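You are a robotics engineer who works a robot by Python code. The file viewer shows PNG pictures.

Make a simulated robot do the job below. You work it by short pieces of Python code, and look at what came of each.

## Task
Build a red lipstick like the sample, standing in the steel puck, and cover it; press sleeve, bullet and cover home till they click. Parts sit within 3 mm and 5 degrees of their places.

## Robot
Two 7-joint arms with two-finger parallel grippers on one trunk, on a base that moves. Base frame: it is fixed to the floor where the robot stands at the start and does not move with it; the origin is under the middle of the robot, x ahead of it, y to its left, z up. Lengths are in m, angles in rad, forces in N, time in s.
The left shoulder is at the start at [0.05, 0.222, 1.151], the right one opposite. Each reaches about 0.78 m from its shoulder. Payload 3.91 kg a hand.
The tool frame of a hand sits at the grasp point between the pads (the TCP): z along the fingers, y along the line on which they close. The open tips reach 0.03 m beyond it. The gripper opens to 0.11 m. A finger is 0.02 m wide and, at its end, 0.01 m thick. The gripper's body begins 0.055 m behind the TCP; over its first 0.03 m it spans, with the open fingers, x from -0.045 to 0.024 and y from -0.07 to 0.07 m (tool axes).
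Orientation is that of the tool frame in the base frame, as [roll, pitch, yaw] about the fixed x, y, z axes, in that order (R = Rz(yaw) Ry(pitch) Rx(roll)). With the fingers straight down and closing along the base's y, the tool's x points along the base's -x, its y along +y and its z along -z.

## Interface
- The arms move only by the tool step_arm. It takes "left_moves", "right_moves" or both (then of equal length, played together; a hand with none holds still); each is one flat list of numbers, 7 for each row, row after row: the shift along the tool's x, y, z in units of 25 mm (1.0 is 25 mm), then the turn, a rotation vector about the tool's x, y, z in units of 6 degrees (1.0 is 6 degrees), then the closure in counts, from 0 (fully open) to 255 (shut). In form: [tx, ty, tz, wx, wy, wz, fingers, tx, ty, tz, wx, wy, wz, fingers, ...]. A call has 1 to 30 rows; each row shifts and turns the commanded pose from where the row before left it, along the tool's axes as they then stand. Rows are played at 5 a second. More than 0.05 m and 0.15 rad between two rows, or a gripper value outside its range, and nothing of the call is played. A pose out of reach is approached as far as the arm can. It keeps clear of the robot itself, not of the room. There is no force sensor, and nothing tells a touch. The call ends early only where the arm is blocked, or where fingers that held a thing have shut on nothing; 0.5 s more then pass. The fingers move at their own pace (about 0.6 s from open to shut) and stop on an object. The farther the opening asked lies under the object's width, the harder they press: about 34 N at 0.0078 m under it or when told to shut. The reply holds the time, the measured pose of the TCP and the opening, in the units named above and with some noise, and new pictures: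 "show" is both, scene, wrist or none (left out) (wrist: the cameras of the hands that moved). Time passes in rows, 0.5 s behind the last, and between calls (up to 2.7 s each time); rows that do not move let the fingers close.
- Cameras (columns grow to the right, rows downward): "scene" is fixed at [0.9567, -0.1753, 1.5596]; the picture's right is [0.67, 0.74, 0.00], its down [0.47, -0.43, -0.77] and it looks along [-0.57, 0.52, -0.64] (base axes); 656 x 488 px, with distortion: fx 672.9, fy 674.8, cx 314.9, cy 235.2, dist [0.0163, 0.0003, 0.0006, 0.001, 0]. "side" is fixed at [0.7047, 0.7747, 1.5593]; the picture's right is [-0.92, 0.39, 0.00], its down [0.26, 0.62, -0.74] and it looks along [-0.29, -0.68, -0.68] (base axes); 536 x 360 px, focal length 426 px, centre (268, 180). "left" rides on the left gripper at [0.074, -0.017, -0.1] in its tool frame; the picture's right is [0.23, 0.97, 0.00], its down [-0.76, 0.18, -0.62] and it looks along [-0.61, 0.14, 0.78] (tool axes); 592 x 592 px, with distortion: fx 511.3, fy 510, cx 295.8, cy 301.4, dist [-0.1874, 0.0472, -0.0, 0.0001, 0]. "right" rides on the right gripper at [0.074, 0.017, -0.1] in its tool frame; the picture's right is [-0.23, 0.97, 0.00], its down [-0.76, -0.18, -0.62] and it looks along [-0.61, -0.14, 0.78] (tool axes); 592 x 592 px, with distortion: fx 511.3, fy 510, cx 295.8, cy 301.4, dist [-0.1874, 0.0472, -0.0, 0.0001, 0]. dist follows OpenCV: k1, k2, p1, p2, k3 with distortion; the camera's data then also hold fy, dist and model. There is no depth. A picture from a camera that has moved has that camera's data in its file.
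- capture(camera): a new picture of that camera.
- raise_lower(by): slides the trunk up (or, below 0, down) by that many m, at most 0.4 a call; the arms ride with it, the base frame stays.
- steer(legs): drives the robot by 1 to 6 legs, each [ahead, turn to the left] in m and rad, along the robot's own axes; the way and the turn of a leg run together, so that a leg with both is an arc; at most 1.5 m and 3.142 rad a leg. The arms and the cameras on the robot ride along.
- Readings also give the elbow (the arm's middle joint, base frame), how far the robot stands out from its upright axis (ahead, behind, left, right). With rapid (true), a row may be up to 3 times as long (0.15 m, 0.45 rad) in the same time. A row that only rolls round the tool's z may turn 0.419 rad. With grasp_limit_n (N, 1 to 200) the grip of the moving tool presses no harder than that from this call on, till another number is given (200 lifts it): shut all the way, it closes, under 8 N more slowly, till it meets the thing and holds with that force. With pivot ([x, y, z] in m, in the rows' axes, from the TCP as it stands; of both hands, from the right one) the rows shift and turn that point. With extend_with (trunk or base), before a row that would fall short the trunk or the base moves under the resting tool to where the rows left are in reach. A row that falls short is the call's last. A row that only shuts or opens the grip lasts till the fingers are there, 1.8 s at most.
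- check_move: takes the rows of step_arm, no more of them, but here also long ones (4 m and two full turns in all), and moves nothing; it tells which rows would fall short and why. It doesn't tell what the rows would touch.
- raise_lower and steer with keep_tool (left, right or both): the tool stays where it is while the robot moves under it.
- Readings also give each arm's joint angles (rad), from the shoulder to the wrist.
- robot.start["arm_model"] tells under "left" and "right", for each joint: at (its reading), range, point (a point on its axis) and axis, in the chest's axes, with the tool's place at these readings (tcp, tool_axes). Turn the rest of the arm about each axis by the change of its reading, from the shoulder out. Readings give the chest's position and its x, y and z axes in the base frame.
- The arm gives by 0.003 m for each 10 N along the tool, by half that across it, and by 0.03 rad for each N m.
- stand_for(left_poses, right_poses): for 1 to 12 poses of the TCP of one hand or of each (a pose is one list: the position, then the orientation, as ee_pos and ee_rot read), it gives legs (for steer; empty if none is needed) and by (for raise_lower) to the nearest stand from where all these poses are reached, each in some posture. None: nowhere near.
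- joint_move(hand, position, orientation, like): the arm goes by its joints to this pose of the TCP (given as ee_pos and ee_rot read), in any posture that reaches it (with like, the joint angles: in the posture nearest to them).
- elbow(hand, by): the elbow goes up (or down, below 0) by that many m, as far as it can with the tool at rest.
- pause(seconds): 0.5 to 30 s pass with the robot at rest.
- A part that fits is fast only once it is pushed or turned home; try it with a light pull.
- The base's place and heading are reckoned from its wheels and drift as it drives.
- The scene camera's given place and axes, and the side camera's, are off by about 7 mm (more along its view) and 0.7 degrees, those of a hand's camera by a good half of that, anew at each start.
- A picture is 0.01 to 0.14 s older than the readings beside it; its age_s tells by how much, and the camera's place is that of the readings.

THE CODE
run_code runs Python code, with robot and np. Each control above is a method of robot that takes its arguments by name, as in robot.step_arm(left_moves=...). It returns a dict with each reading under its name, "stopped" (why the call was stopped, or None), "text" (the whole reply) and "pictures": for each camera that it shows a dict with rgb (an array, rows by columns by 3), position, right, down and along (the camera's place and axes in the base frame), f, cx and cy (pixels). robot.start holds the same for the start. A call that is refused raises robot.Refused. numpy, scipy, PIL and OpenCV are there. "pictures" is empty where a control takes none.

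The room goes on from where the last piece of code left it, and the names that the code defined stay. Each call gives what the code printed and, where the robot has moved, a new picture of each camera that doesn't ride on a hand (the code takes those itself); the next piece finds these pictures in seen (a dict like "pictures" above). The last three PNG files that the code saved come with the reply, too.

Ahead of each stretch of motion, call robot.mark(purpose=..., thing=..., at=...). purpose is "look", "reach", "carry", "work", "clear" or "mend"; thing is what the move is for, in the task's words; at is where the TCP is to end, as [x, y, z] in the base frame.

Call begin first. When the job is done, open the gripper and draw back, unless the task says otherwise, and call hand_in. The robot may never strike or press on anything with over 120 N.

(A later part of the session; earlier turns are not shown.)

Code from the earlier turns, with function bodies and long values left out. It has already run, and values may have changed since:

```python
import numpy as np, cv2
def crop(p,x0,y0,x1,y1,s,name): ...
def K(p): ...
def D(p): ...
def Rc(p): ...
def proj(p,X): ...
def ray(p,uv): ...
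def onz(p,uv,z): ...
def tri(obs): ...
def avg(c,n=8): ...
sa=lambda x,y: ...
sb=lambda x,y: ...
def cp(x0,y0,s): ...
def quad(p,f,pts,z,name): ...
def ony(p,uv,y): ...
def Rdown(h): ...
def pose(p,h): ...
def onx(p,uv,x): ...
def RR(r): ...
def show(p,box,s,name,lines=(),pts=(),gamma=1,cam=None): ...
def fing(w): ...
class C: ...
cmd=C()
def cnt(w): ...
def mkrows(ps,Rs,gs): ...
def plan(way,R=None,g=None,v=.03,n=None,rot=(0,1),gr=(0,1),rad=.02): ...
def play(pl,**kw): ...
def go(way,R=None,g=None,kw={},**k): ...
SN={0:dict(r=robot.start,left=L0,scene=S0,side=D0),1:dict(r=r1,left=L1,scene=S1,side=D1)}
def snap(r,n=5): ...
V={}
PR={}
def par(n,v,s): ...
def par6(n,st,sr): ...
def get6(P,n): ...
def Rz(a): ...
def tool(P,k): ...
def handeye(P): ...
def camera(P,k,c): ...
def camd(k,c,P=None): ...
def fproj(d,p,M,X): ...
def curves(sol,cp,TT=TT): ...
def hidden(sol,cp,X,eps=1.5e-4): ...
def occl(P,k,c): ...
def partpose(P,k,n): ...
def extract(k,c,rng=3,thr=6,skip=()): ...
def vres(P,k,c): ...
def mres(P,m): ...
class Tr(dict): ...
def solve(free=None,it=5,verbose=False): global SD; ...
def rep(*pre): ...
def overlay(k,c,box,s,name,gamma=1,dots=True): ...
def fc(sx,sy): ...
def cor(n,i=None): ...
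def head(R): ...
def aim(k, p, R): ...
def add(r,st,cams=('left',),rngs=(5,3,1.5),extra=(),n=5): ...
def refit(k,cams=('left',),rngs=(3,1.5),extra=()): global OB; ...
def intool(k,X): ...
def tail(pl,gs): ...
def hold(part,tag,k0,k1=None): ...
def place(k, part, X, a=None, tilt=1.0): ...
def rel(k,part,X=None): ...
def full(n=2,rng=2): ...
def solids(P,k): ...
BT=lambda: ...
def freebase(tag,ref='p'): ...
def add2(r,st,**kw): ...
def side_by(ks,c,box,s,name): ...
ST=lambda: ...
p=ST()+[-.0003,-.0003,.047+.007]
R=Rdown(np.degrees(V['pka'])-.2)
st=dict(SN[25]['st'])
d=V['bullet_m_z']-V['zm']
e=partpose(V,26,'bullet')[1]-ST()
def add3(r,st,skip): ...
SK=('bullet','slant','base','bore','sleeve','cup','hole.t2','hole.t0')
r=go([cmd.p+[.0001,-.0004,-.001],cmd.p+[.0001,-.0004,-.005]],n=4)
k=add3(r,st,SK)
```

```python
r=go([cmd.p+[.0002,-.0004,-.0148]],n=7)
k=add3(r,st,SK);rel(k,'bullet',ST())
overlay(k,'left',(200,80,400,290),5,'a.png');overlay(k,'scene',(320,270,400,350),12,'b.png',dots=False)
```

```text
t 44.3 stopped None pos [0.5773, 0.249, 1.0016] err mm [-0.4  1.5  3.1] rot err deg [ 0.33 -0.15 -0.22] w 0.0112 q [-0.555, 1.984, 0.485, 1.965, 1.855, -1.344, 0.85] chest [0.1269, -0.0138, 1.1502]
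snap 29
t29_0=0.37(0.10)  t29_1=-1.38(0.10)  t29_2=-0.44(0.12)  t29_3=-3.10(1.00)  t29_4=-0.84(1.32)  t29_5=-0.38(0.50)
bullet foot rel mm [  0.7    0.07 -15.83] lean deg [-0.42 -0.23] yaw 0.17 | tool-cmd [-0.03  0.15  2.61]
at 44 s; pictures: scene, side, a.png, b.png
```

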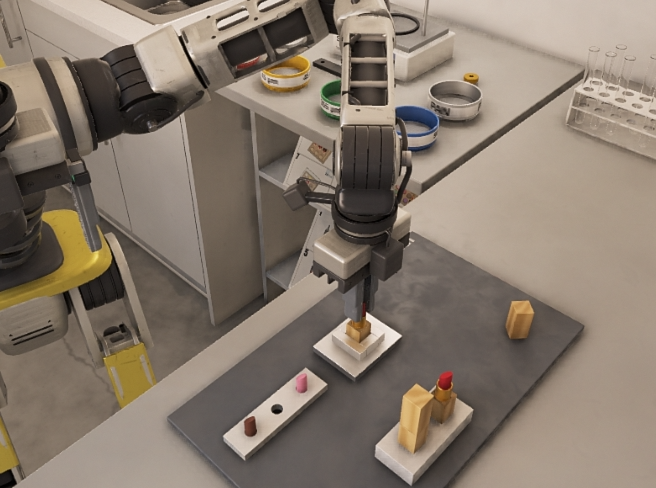

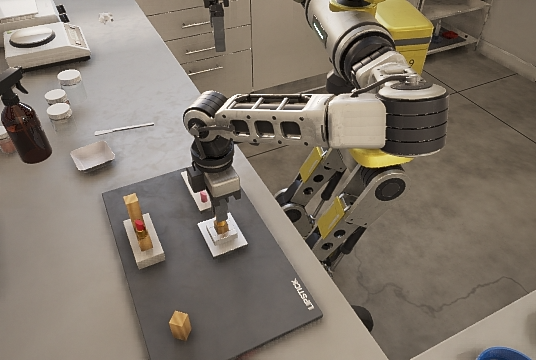

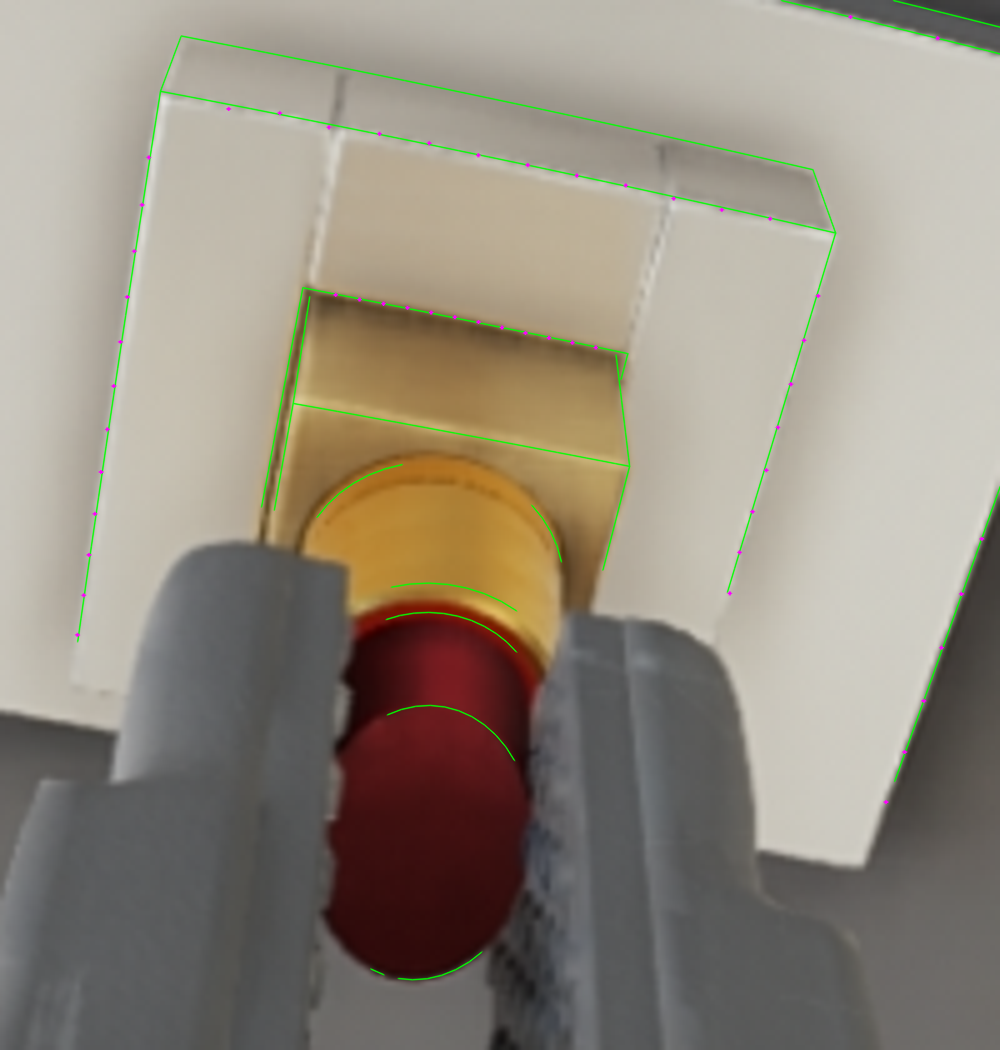

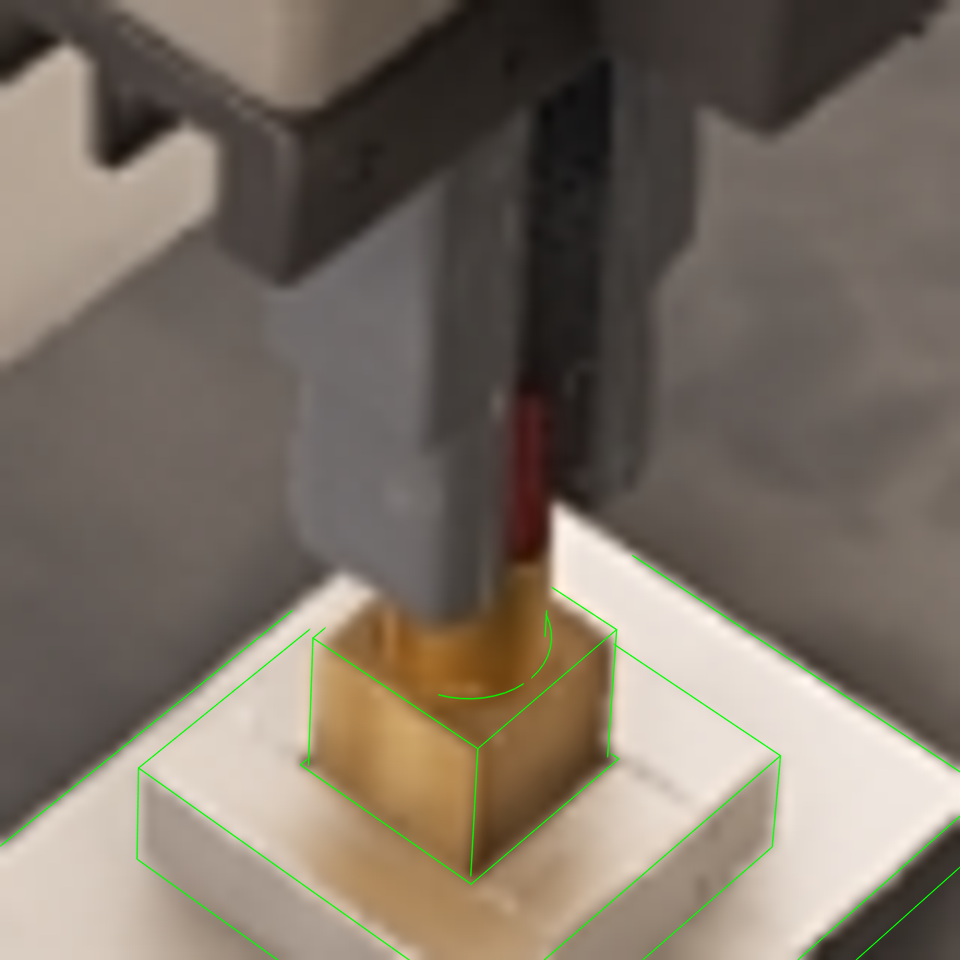

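```python
r=go([cmd.p+[0,0,-.0025]],n=2)
k=add3(r,st,SK);rel(k,'bullet',ST());k0=k
dz=tool(V,k)[0][2]-cmd.p[2]
r=go([cmd.p+[0,0,dz+.004]],n=4)
k=add3(r,st,SK);rel(k,'bullet',ST())
side_by([k0,k],'left',(220,110,370,290),5,'a.png');side_by([k0,k],'scene',(330,280,390,355),12,'b.png')
```

```text
t 44.9 stopped None pos [0.5778, 0.2473, 0.9996] err mm [ 0.1 -0.2  3.6] rot err deg [ 0.17 -0.39 -0.16] w 0.0112 q [-0.553, 1.984, 0.485, 1.97, 1.85, -1.342, 0.857] chest [0.127, -0.0138, 1.1501]
snap 30
t30_0=-0.31(0.10)  t30_1=-0.14(0.10)  t30_2=1.32(0.12)  t30_3=0.76(0.99)  t30_4=-1.30(1.31)  t30_5=-1.25(0.50)
bullet foot rel mm [  0.73  -0.34 -16.07] lean deg [-0.69 -0.29] yaw 0.18 | tool-cmd [-0.22 -0.31  4.87]
t 45.9 stopped None pos [0.5773, 0.2486, 1.0029] err mm [-0.4  1.1 -2. ] rot err deg [-0.02 -0.23 -0.22] w 0.0112 q [-0.541, 1.983, 0.485, 1.969, 1.861, -1.354, 0.852] chest [0.1283, -0.0129, 1.1502]
snap 31
t31_0=-0.20(0.10)  t31_1=-0.60(0.10)  t31_2=1.35(0.12)  t31_3=1.37(0.99)  t31_4=-1.23(1.31)  t31_5=-0.30(0.47)
bullet foot rel mm [  0.21   0.37 -12.74] lean deg [-0.52 -0.13] yaw 0.17 | tool-cmd [-0.6   0.54 -0.67]
at 46 s; pictures: scene, side, a.png, b.png
```

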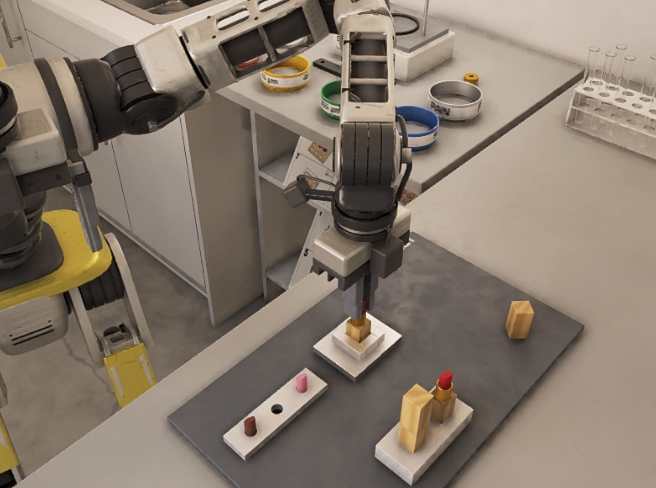

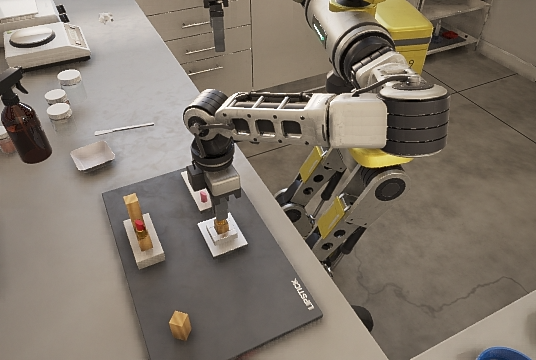

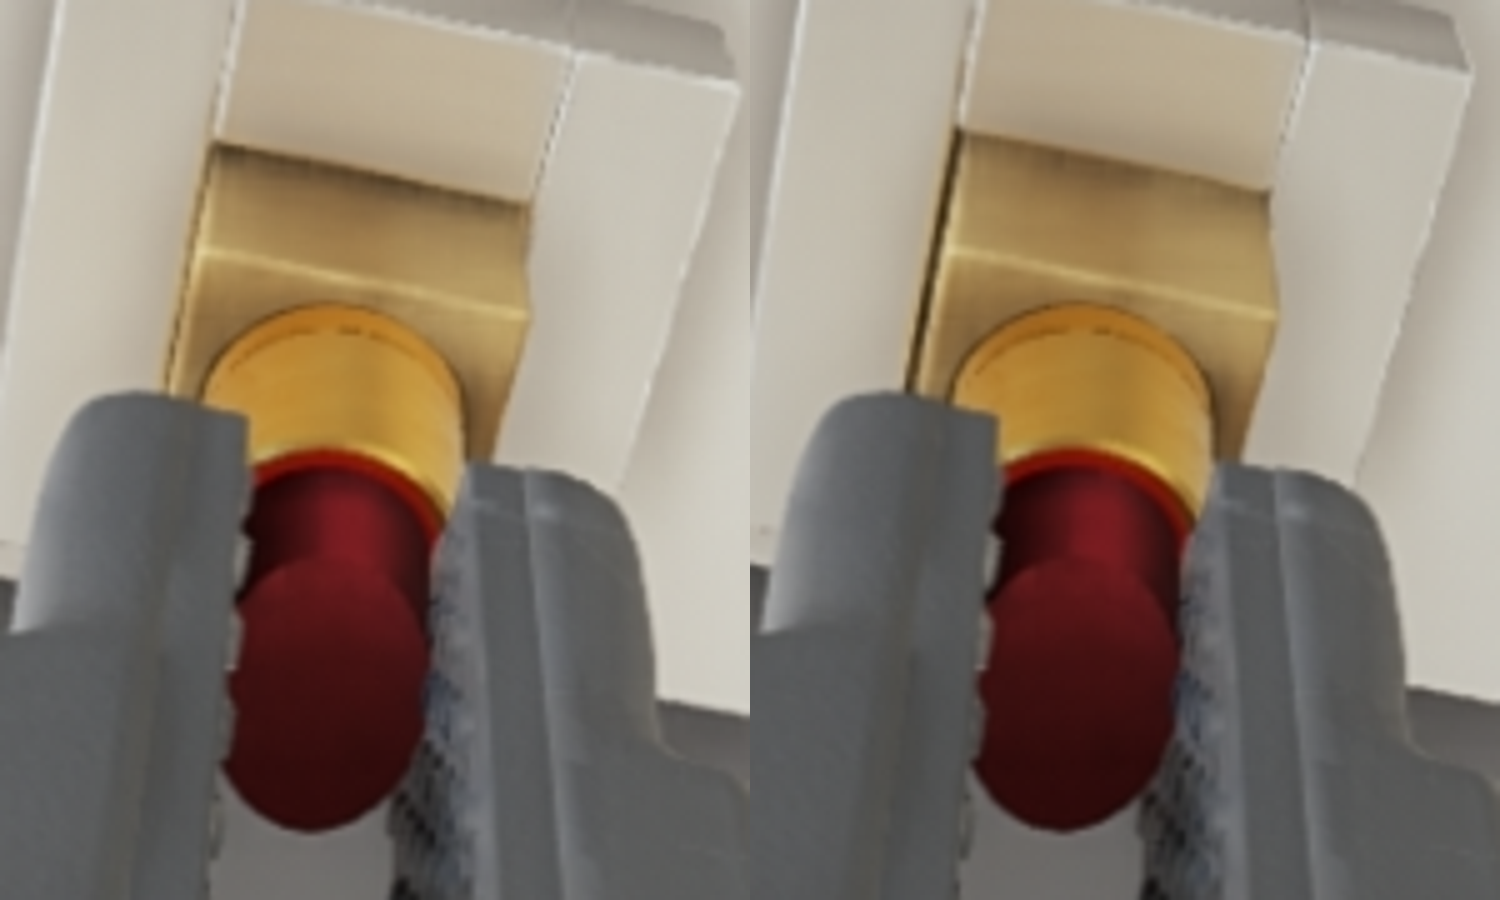

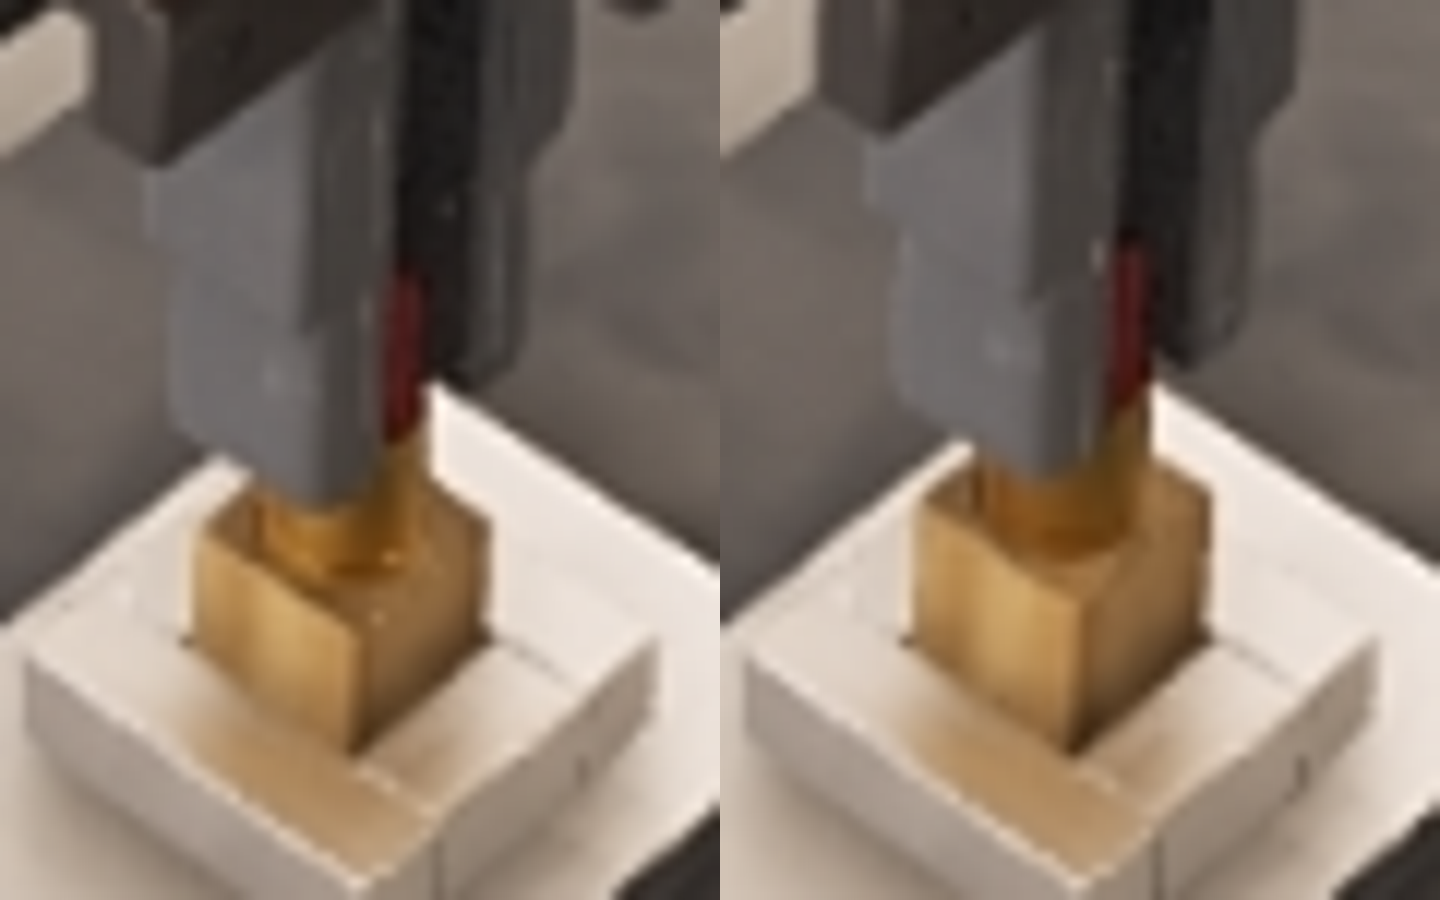

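```python
r=go([cmd.p+[0,0,-.0043]],n=3)
robot.mark(purpose='clear',thing='red bullet',at=[cmd.p[0],cmd.p[1],1.033])
p0=cmd.p.copy();g=cnt(.04)
r=play(([p0+[0,0,z] for z in(0,0,.005,.019,.032)],[cmd.R]*5,[g]*5))
for n,s in(('x',.001),('y',.001),('z',.0002),('a',.03)): par(f'base_r_{n}',V[f'base_q_{n}'],s)
for n,s in(('x',.001),('y',.001),('z',.0002)): par(f'sleeve_r_{n}',V[f'sleeve_q_{n}'],s)
par('bullet_r_x',V['pkx'],.001);par('bullet_r_y',V['pky'],.001);par('bullet_r_z',ST()[2]-.0158,.0003);par('bullet_r_a',V['pka'],.2)
st=dict(base='r',sleeve='r',bullet='r',cover='m')
k=add3(r,st,SK);SN[k]['skip_left']=('bore','cup')
refit(k,('left','scene'),(2.5,2,1.5),('base_r','sleeve_r','bullet_r'));kr=k
overlay(k,'left',(200,80,400,290),5,'a.png')
robot.mark(purpose='reach',thing='cover',at=[V['cover_m_x'],V['cover_m_y'],.965])
r=go([[V['cover_m_x']-.015,V['cover_m_y']-.02,1.025],[V['cover_m_x'],V['cover_m_y'],.995]],Rdown(np.degrees(V['cover_m_a'])),v=.035,rot=(0,.95),rad=.03)
k=add(r,st,cams=('left',),rngs=(10,5,3,1.5))
print('cover top in hand',intool(k,partpose(V,k,'cover')[1]+[0,0,V['hc']]),(tool(V,k)[0]-cmd.p)*1e3,np.degrees(V['cover_m_a'])-head(tool(V,k)[1]))
overlay(k,'left',(0,0,592,400),2.4,'b.png');overlay(k,'scene',(310,280,480,440),6,'c.png',dots=False)
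```

```text
t 47.2 stopped None pos [0.578, 0.2472, 1.0016] err mm [ 0.3 -0.3  1. ] rot err deg [-0.01 -0.35 -0.22] w 0.0112 q [-0.546, 1.981, 0.482, 1.974, 1.852, -1.344, 0.857] chest [0.1284, -0.0131, 1.1502]
t 49.2 stopped None pos [0.5771, 0.2479, 1.0336] err mm [-0.6  0.4  1. ] rot err deg [ 0.08  0.12 -0.16] w 0.0404 q [-0.482, 1.993, 0.506, 1.95, 1.915, -1.424, 0.836] chest [0.1283, -0.013, 1.1502]
snap 32
t32_0=-0.74(0.13)  t32_1=-0.57(0.14)  t32_2=-0.80(0.14)  t32_3=-1.71(1.11)  t32_4=-0.05(1.26)  t32_5=-0.41(0.38)
base_r_x=578.39(0.10)  base_r_y=247.68(0.07)  base_r_z=920.17(0.17)  base_r_a=82.48(5.86)  sleeve_r_x=577.90(0.13)  sleeve_r_y=247.59(0.08)  sleeve_r_z=924.61(0.17)  bullet_r_x=578.04(0.14)  bullet_r_y=247.71(0.09)  bullet_r_z=953.79(0.22)  bullet_r_a=88.68(49.73)  t32_0=-0.79(0.12)  t32_1=-0.51(0.12)  t32_2=-0.87(0.13)  t32_3=-2.10(1.02)  t32_4=-0.54(1.18)  t32_5=-0.48(0.36)
t 51.6 stopped None pos [0.6976, 0.4137, 0.9937] err mm [-2.1  1.  -1.3] rot err deg [ 0.11 -0.01  0.04] w 0.0404 q [-0.925, 2.082, 0.59, 1.08, 2.026, -1.382, -0.635] chest [0.1283, -0.0129, 1.1502]
snap 33
t33_0=1.13(0.16)  t33_1=-0.03(0.11)  t33_2=0.18(0.26)  t33_3=-0.36(1.35)  t33_4=1.47(1.51)  t33_5=-0.89(1.75)
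cover top in hand [  1.43  -0.18 -38.94] [-0.9492  0.986  -1.1168] 0.01186550281030918
at 52 s; pictures: scene, side, a.png, b.png, c.png
```

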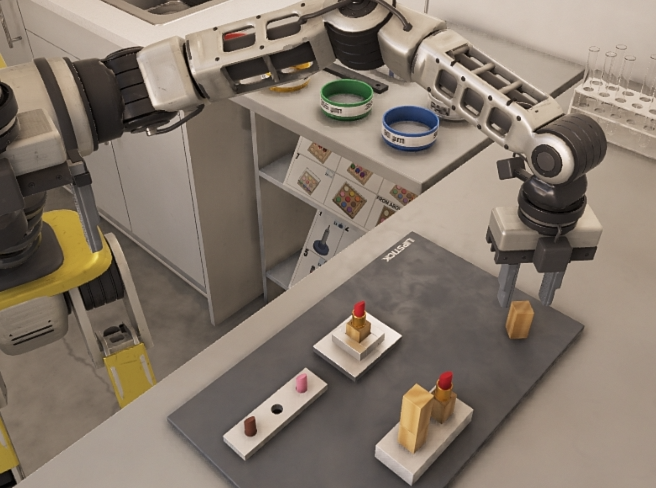

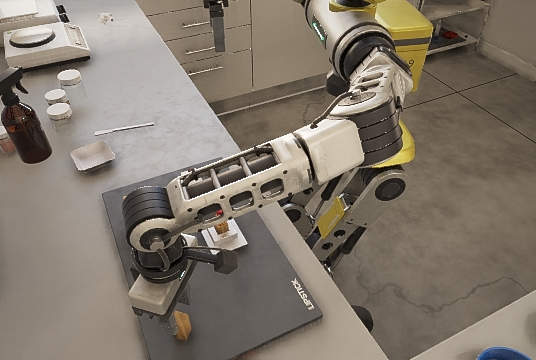

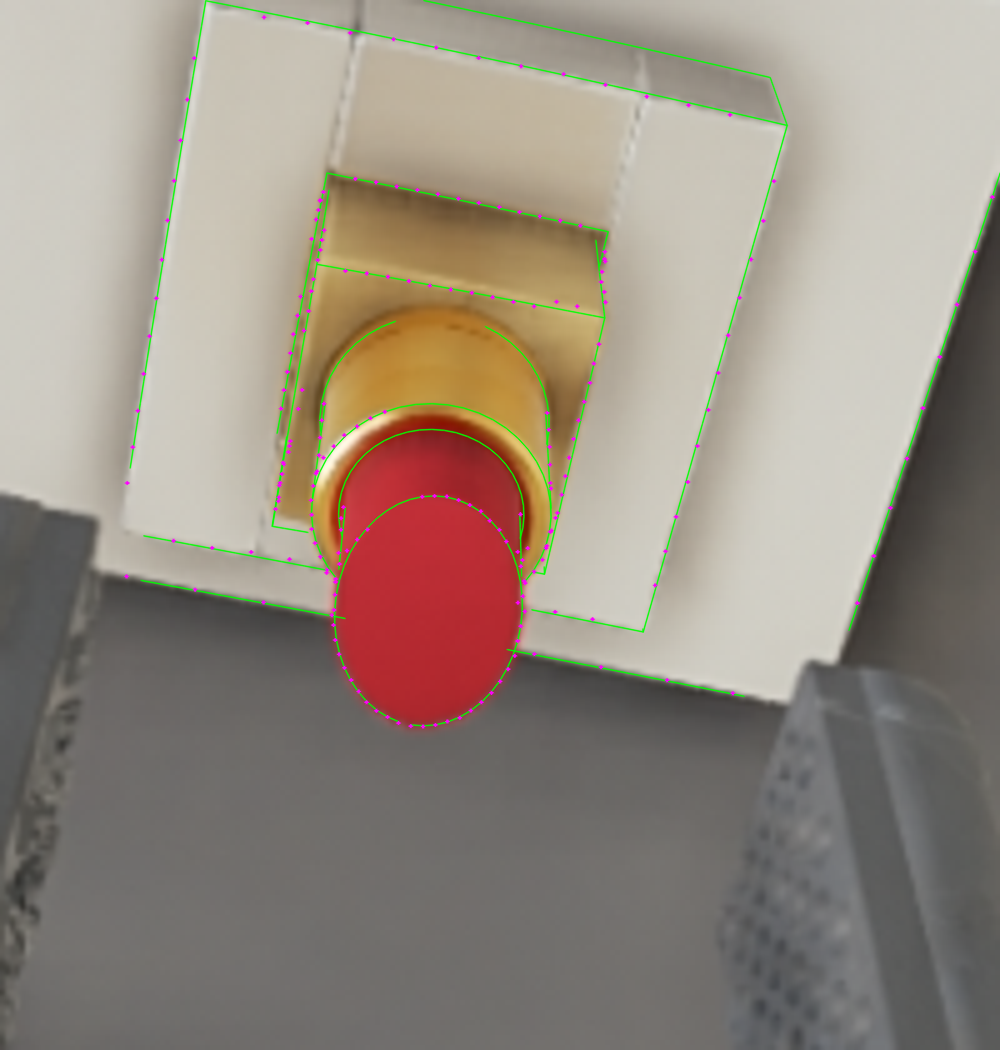

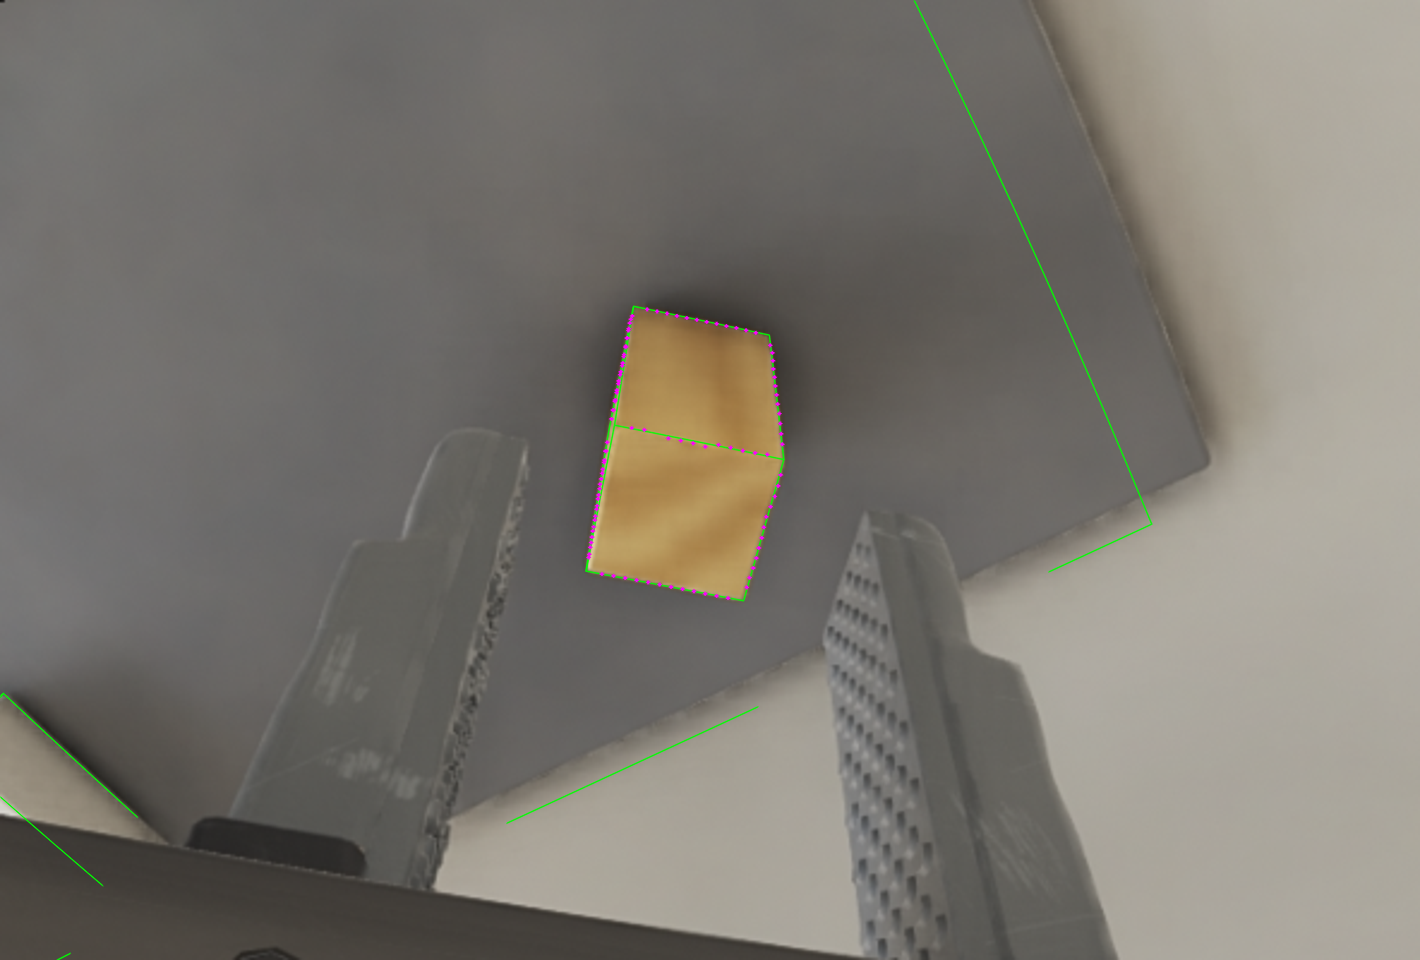

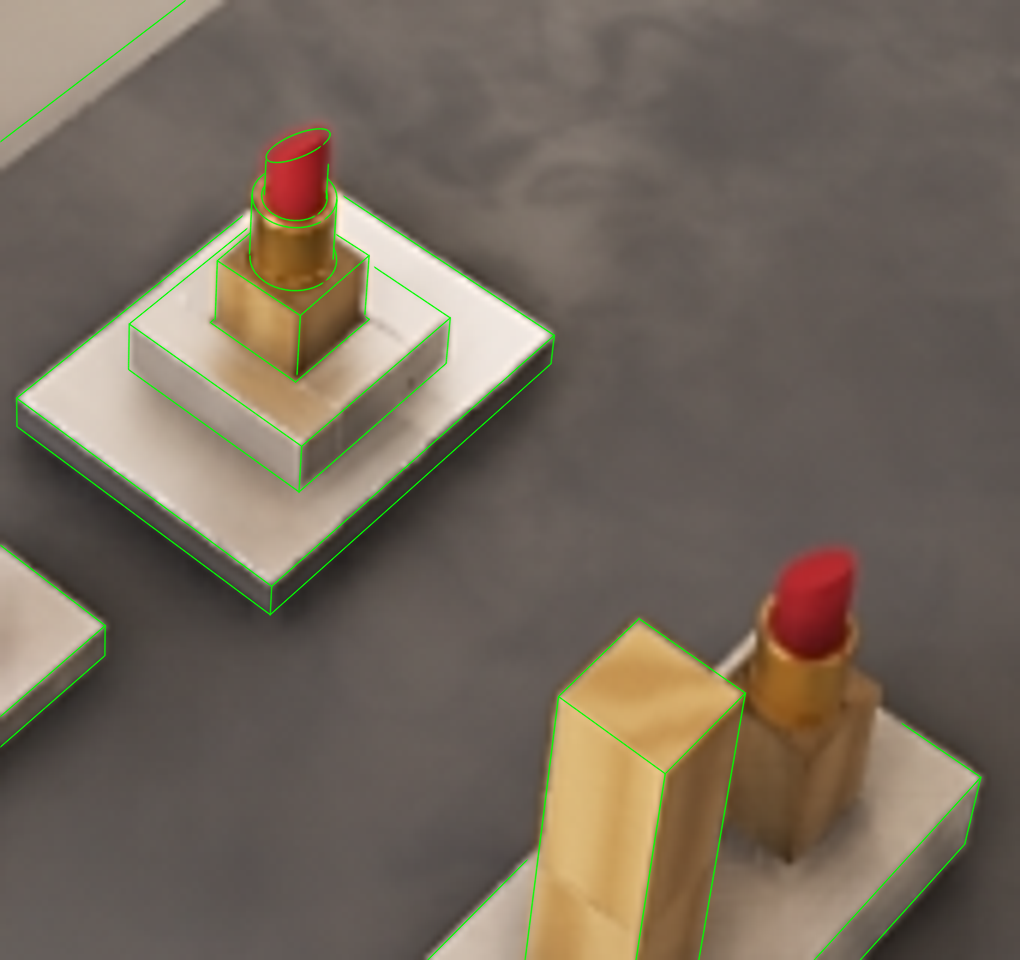

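```python
p,R=aim(33,[V['cover_m_x']-.0003,V['cover_m_y'],V['zm']+V['hc']-.022+.03],Rdown(np.degrees(V['cover_m_a'])))
r=play(tail(plan([p],R,n=4),[cnt(.03),255]),grasp_limit_n=25)
k=add(r,st,rngs=());hold('cover','h',33,k);SN[k]['st']['cover']='h';rep('cover_h')
PR['cover_h_z']=(V['cover_h_z'],.0007);PR['cover_h_rx']=(.004,.006);PR['cover_h_a']=(0,.006);PR['cover_h_ry']=(0,.01)
refit(k,('left',),(6,3,1.5),('cover_h',));refit(k,('left','scene'),(1.5,1.5),('cover_h',));print(partpose(V,k,'cover'),(tool(V,k)[0]-cmd.p)*1e3)
overlay(k,'left',(200,100,400,330),5,'a.png');overlay(k,'scene',(470,270,570,360),10,'b.png',dots=False)
```

```text
t 53.7 stopped None pos [0.699, 0.4109, 0.9637] err mm [-1.3 -0.8 -0.4] rot err deg [0.24 0.02 0.03] w 0.0216 q [-0.993, 2.082, 0.59, 1.091, 2.035, -1.307, -0.627] chest [0.1283, -0.0129, 1.1502]
snap 34
cover_h_x=-0.55(0.00)  cover_h_y=1.67(0.00)  cover_h_z=-53.98(0.00)  cover_h_a=-0.68(0.00)  cover_h_rx=0.00(0.00)  cover_h_ry=0.00(0.00)
t34_0=-0.00(0.60)  t34_1=0.00(0.60)  t34_2=-0.00(0.60)  t34_3=-0.00(2.00)  t34_4=-0.00(2.00)  t34_5=0.00(2.00)  cover_h_x=-1.10(0.12)  cover_h_y=-0.14(0.07)  cover_h_z=-54.72(0.27)  cover_h_a=3.04(4.35)  cover_h_rx=1.25(2.41)  cover_h_ry=4.70(2.28)
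t34_0=0.36(0.32)  t34_1=0.34(0.45)  t34_2=0.17(0.48)  t34_3=0.03(1.98)  t34_4=-0.35(1.98)  t34_5=0.07(2.00)  cover_h_x=-1.13(0.12)  cover_h_y=-0.13(0.07)  cover_h_z=-54.63(0.25)  cover_h_a=4.36(4.35)  cover_h_rx=1.51(2.38)  cover_h_ry=3.93(2.24)
(array([[ 0.7775,  0.6289,  0.0009],
       [-0.6289,  0.7775, -0.0063],
       [-0.0047,  0.0044,  1.    ]]), array([0.6985, 0.412 , 0.9092])) [-0.9679 -0.4567 -0.1832]
at 54 s; pictures: scene, side, a.png, b.png
```

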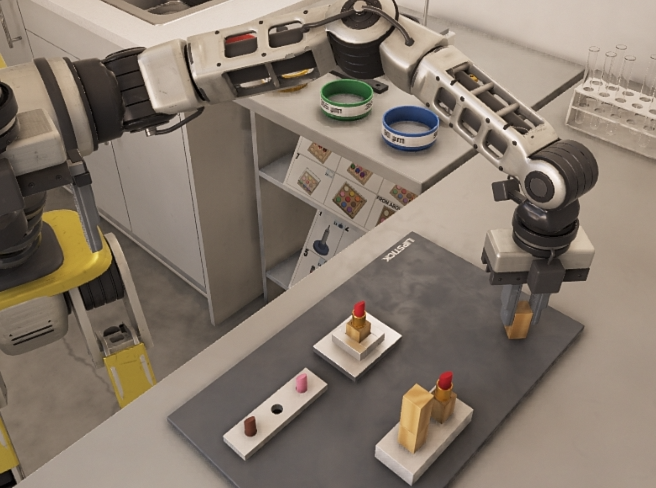

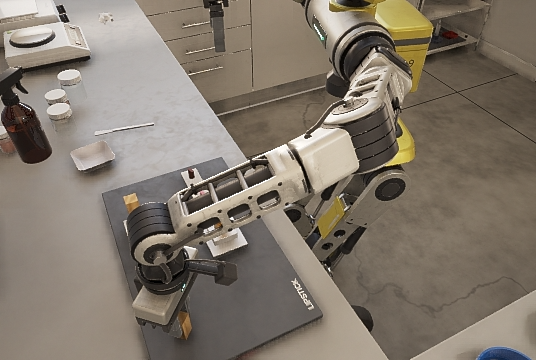

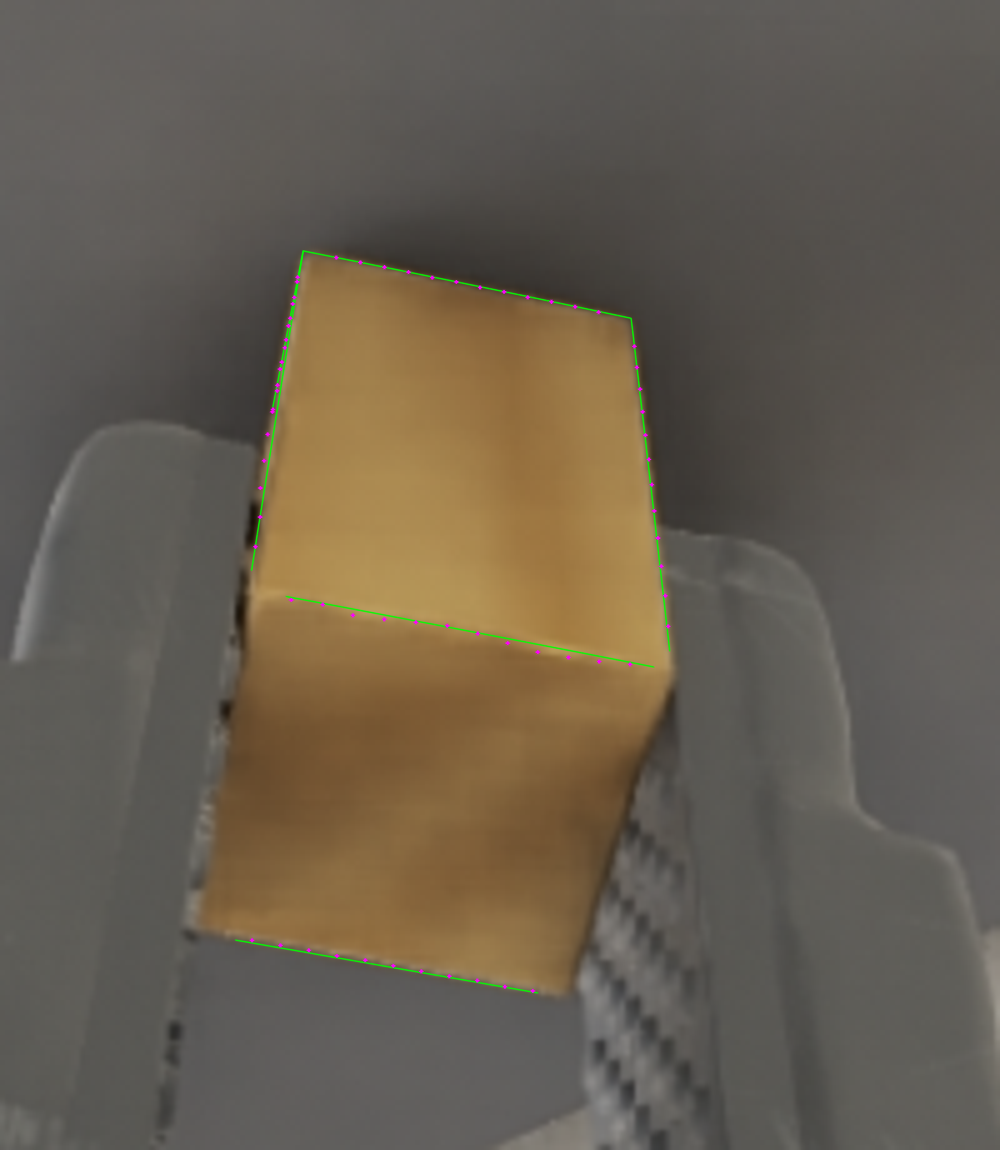

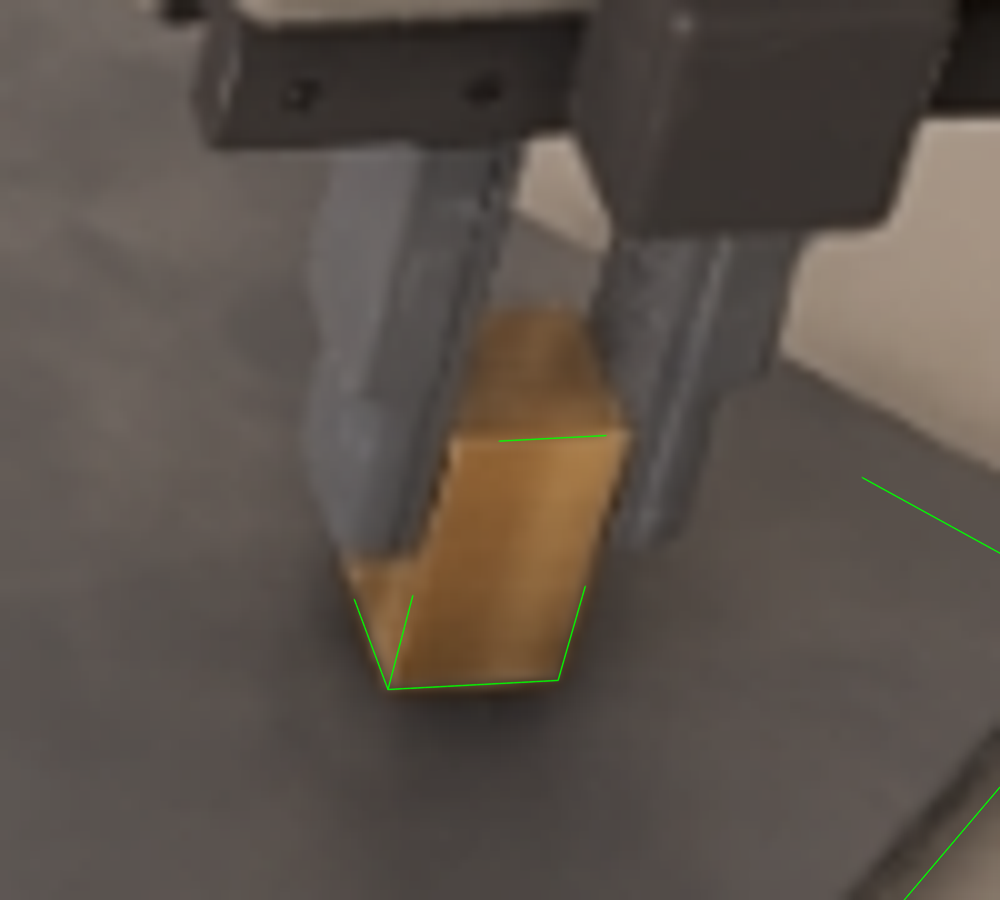

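```python
ST=lambda:np.array([(V['sleeve_r_x']+V['bullet_r_x'])/2,(V['sleeve_r_y']+V['bullet_r_y'])/2,V['sleeve_r_z']+V['hs']])
ya=np.radians(4.4)
p,R=place(34,'cover',ST()+[0,0,.025],ya,tilt=.5);p=p+[-.0008,-.0003,0]
robot.mark(purpose='carry',thing='cover',at=list(p))
r=go([[cmd.p[0]-.003,cmd.p[1]-.003,1.045],[p[0],p[1],1.073],p],R,v=.033,rad=.045,rot=(.1,.9))
st=dict(SN[34]['st'])
SK=('cover','bullet','slant','bore','cup','hole.t2','hole.t0')
k=add3(r,st,SK);rel(k,'cover',ST())
SN[k]['skip_left']=SK[1:];refit(k,('left','scene'),(1.5,1.5),('cover_h',));rel(k,'cover',ST())
overlay(k,'left',(200,80,400,310),5,'a.png');overlay(k,'scene',(320,260,400,350),12,'b.png',dots=False)
```

```text
t 56.8 stopped None pos [0.5763, 0.2472, 1.0484] err mm [-2.9 -0.8 -0.7] rot err deg [ 0.29  0.1  -0.3 ] w 0.0216 q [-0.445, 2.007, 0.504, 1.937, 1.943, -1.452, 0.838] chest [0.1281, -0.0139, 1.1522]
snap 35
t35_0=0.28(0.13)  t35_1=0.84(0.14)  t35_2=0.11(0.16)  t35_3=-0.69(1.09)  t35_4=-1.27(1.16)  t35_5=0.48(0.43)
cover foot rel mm [-2.45  0.22 24.56] lean deg [ 0.16 -0.12] yaw 0.49 | tool-cmd [-2.59  0.05 -0.63]
cover_h_x=-0.86(0.10)  cover_h_y=-0.13(0.07)  cover_h_z=-55.10(0.19)  cover_h_a=1.00(4.14)  cover_h_rx=3.37(2.46)  cover_h_ry=-3.86(2.09)  t35_0=0.33(0.12)  t35_1=0.86(0.13)  t35_2=0.06(0.16)  t35_3=-0.89(1.05)  t35_4=-1.04(1.11)  t35_5=0.43(0.43)
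cover foot rel mm [-2.14  0.26 24.05] lean deg [-0.26 -0.25] yaw 0.29 | tool-cmd [-2.55  0.08 -0.67]
at 57 s; pictures: scene, side, a.png, b.png
```

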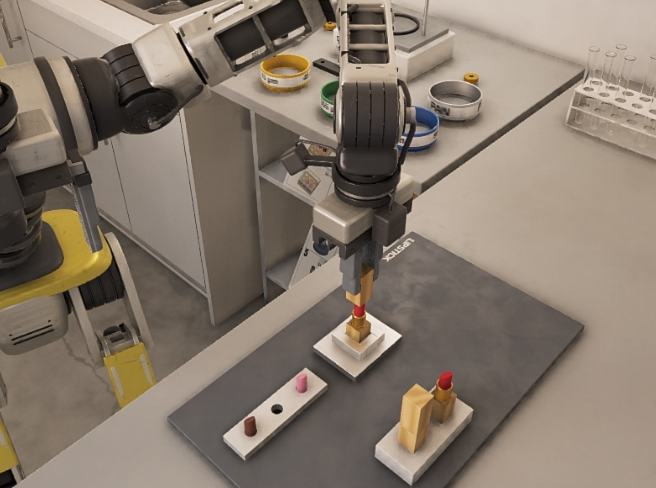

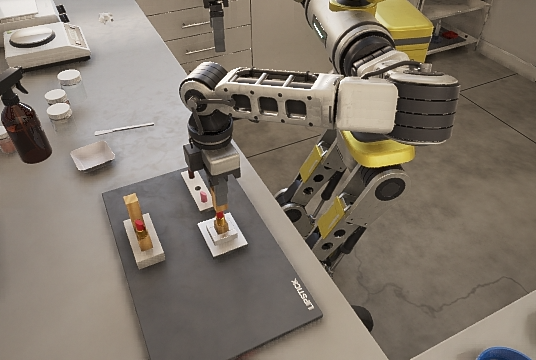

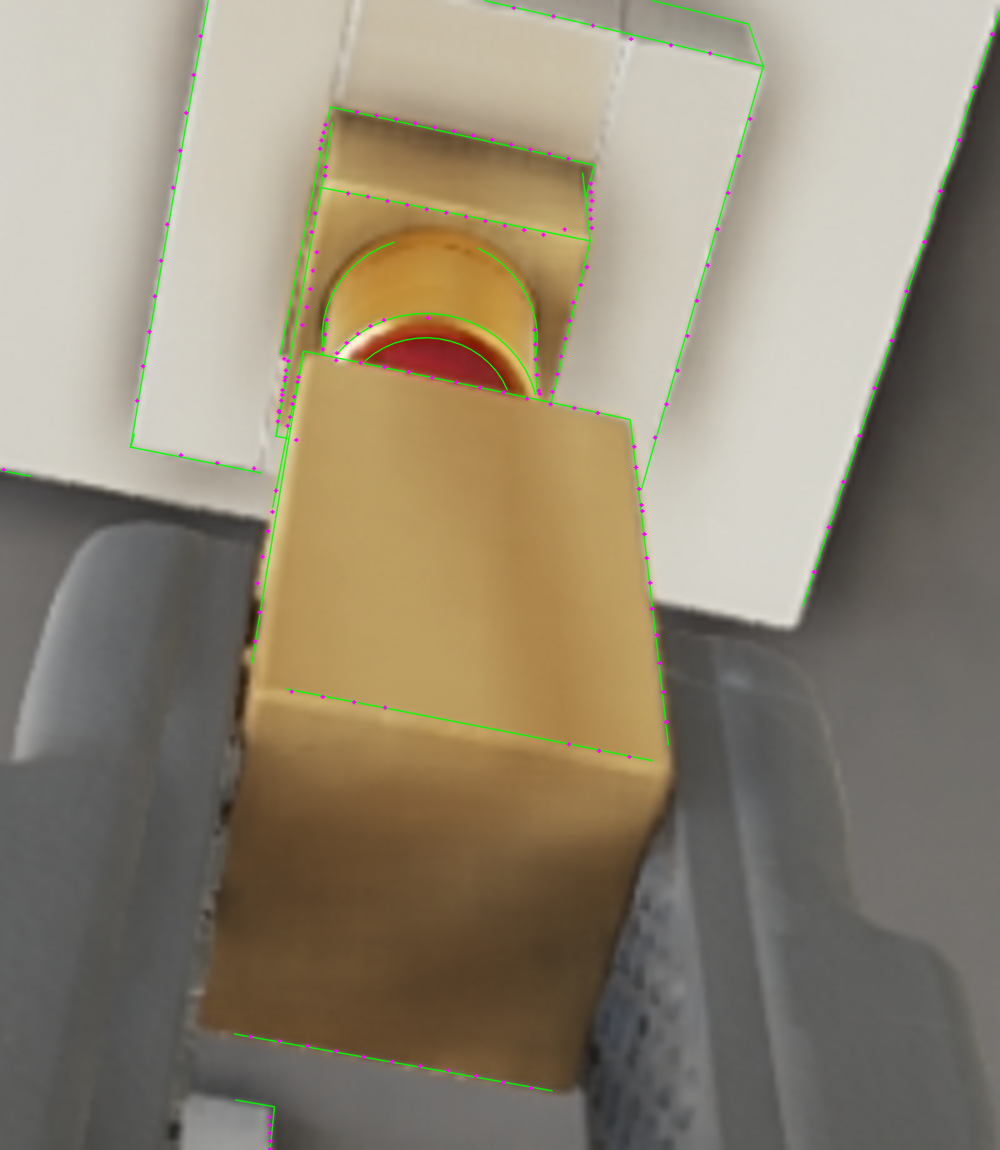

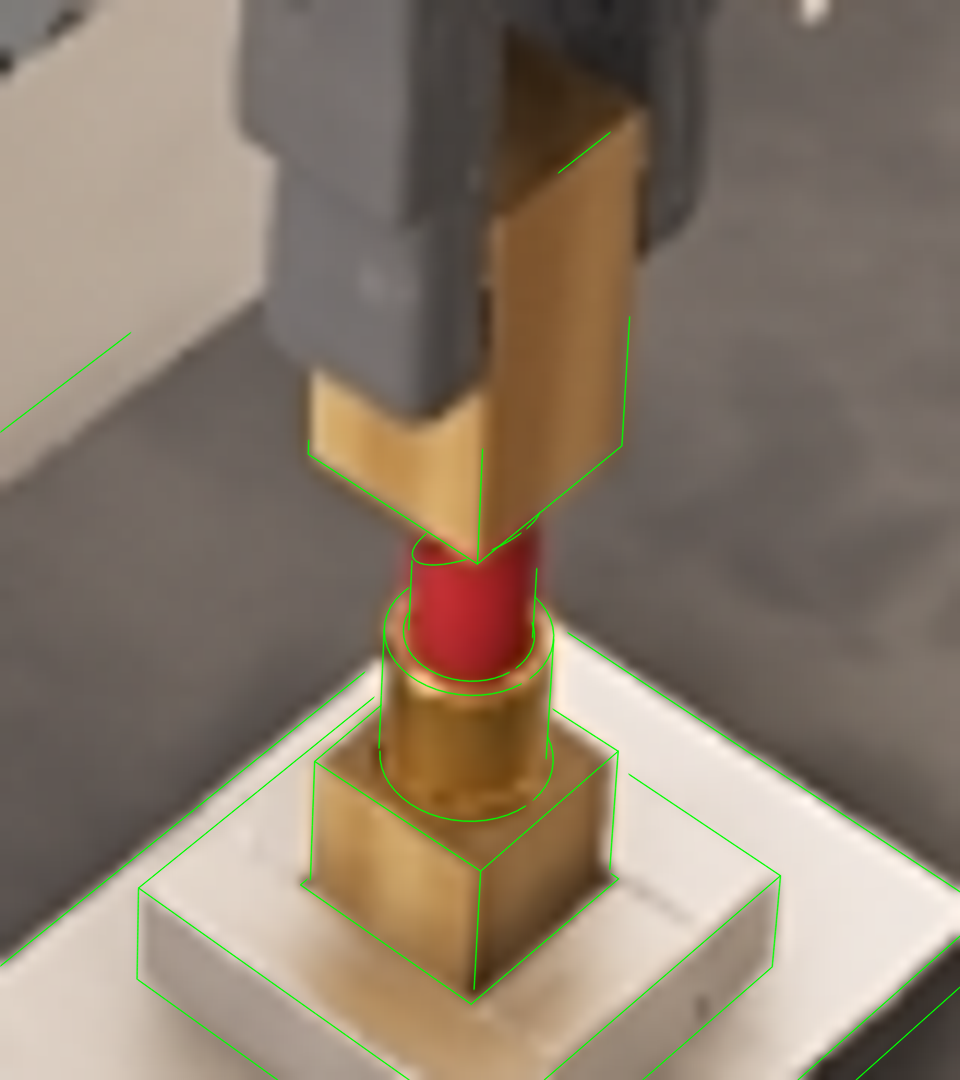

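```python
robot.mark(purpose='work',thing='cover',at=[ST()[0]+.001,ST()[1],V['base_r_z']+.032+.055])
r=go([cmd.p+[.001,-.0002,-.0015],cmd.p+[.001,-.0002,-.0195]],n=6,rad=.001)
k=add3(r,st,SK);rel(k,'cover',ST())
overlay(k,'left',(200,80,400,310),5,'a.png');overlay(k,'scene',(320,260,400,350),12,'b.png',dots=False)
```

```text
t 58.1 stopped None pos [0.5786, 0.2479, 1.0295] err mm [-1.6  0.1 -0.1] rot err deg [ 0.29  0.1  -0.3 ] w 0.0216 q [-0.485, 2.005, 0.489, 1.944, 1.913, -1.4, 0.841] chest [0.1281, -0.0139, 1.1522]
snap 36
t36_0=0.51(0.11)  t36_1=0.17(0.13)  t36_2=0.01(0.15)  t36_3=-2.11(1.22)  t36_4=-0.93(1.16)  t36_5=0.01(0.48)
cover foot rel mm [0.34 0.2  5.1 ] lean deg [-0.26 -0.18] yaw 0.27 | tool-cmd [-1.06  0.29 -0.12]
at 58 s; pictures: scene, side, a.png, b.png
```

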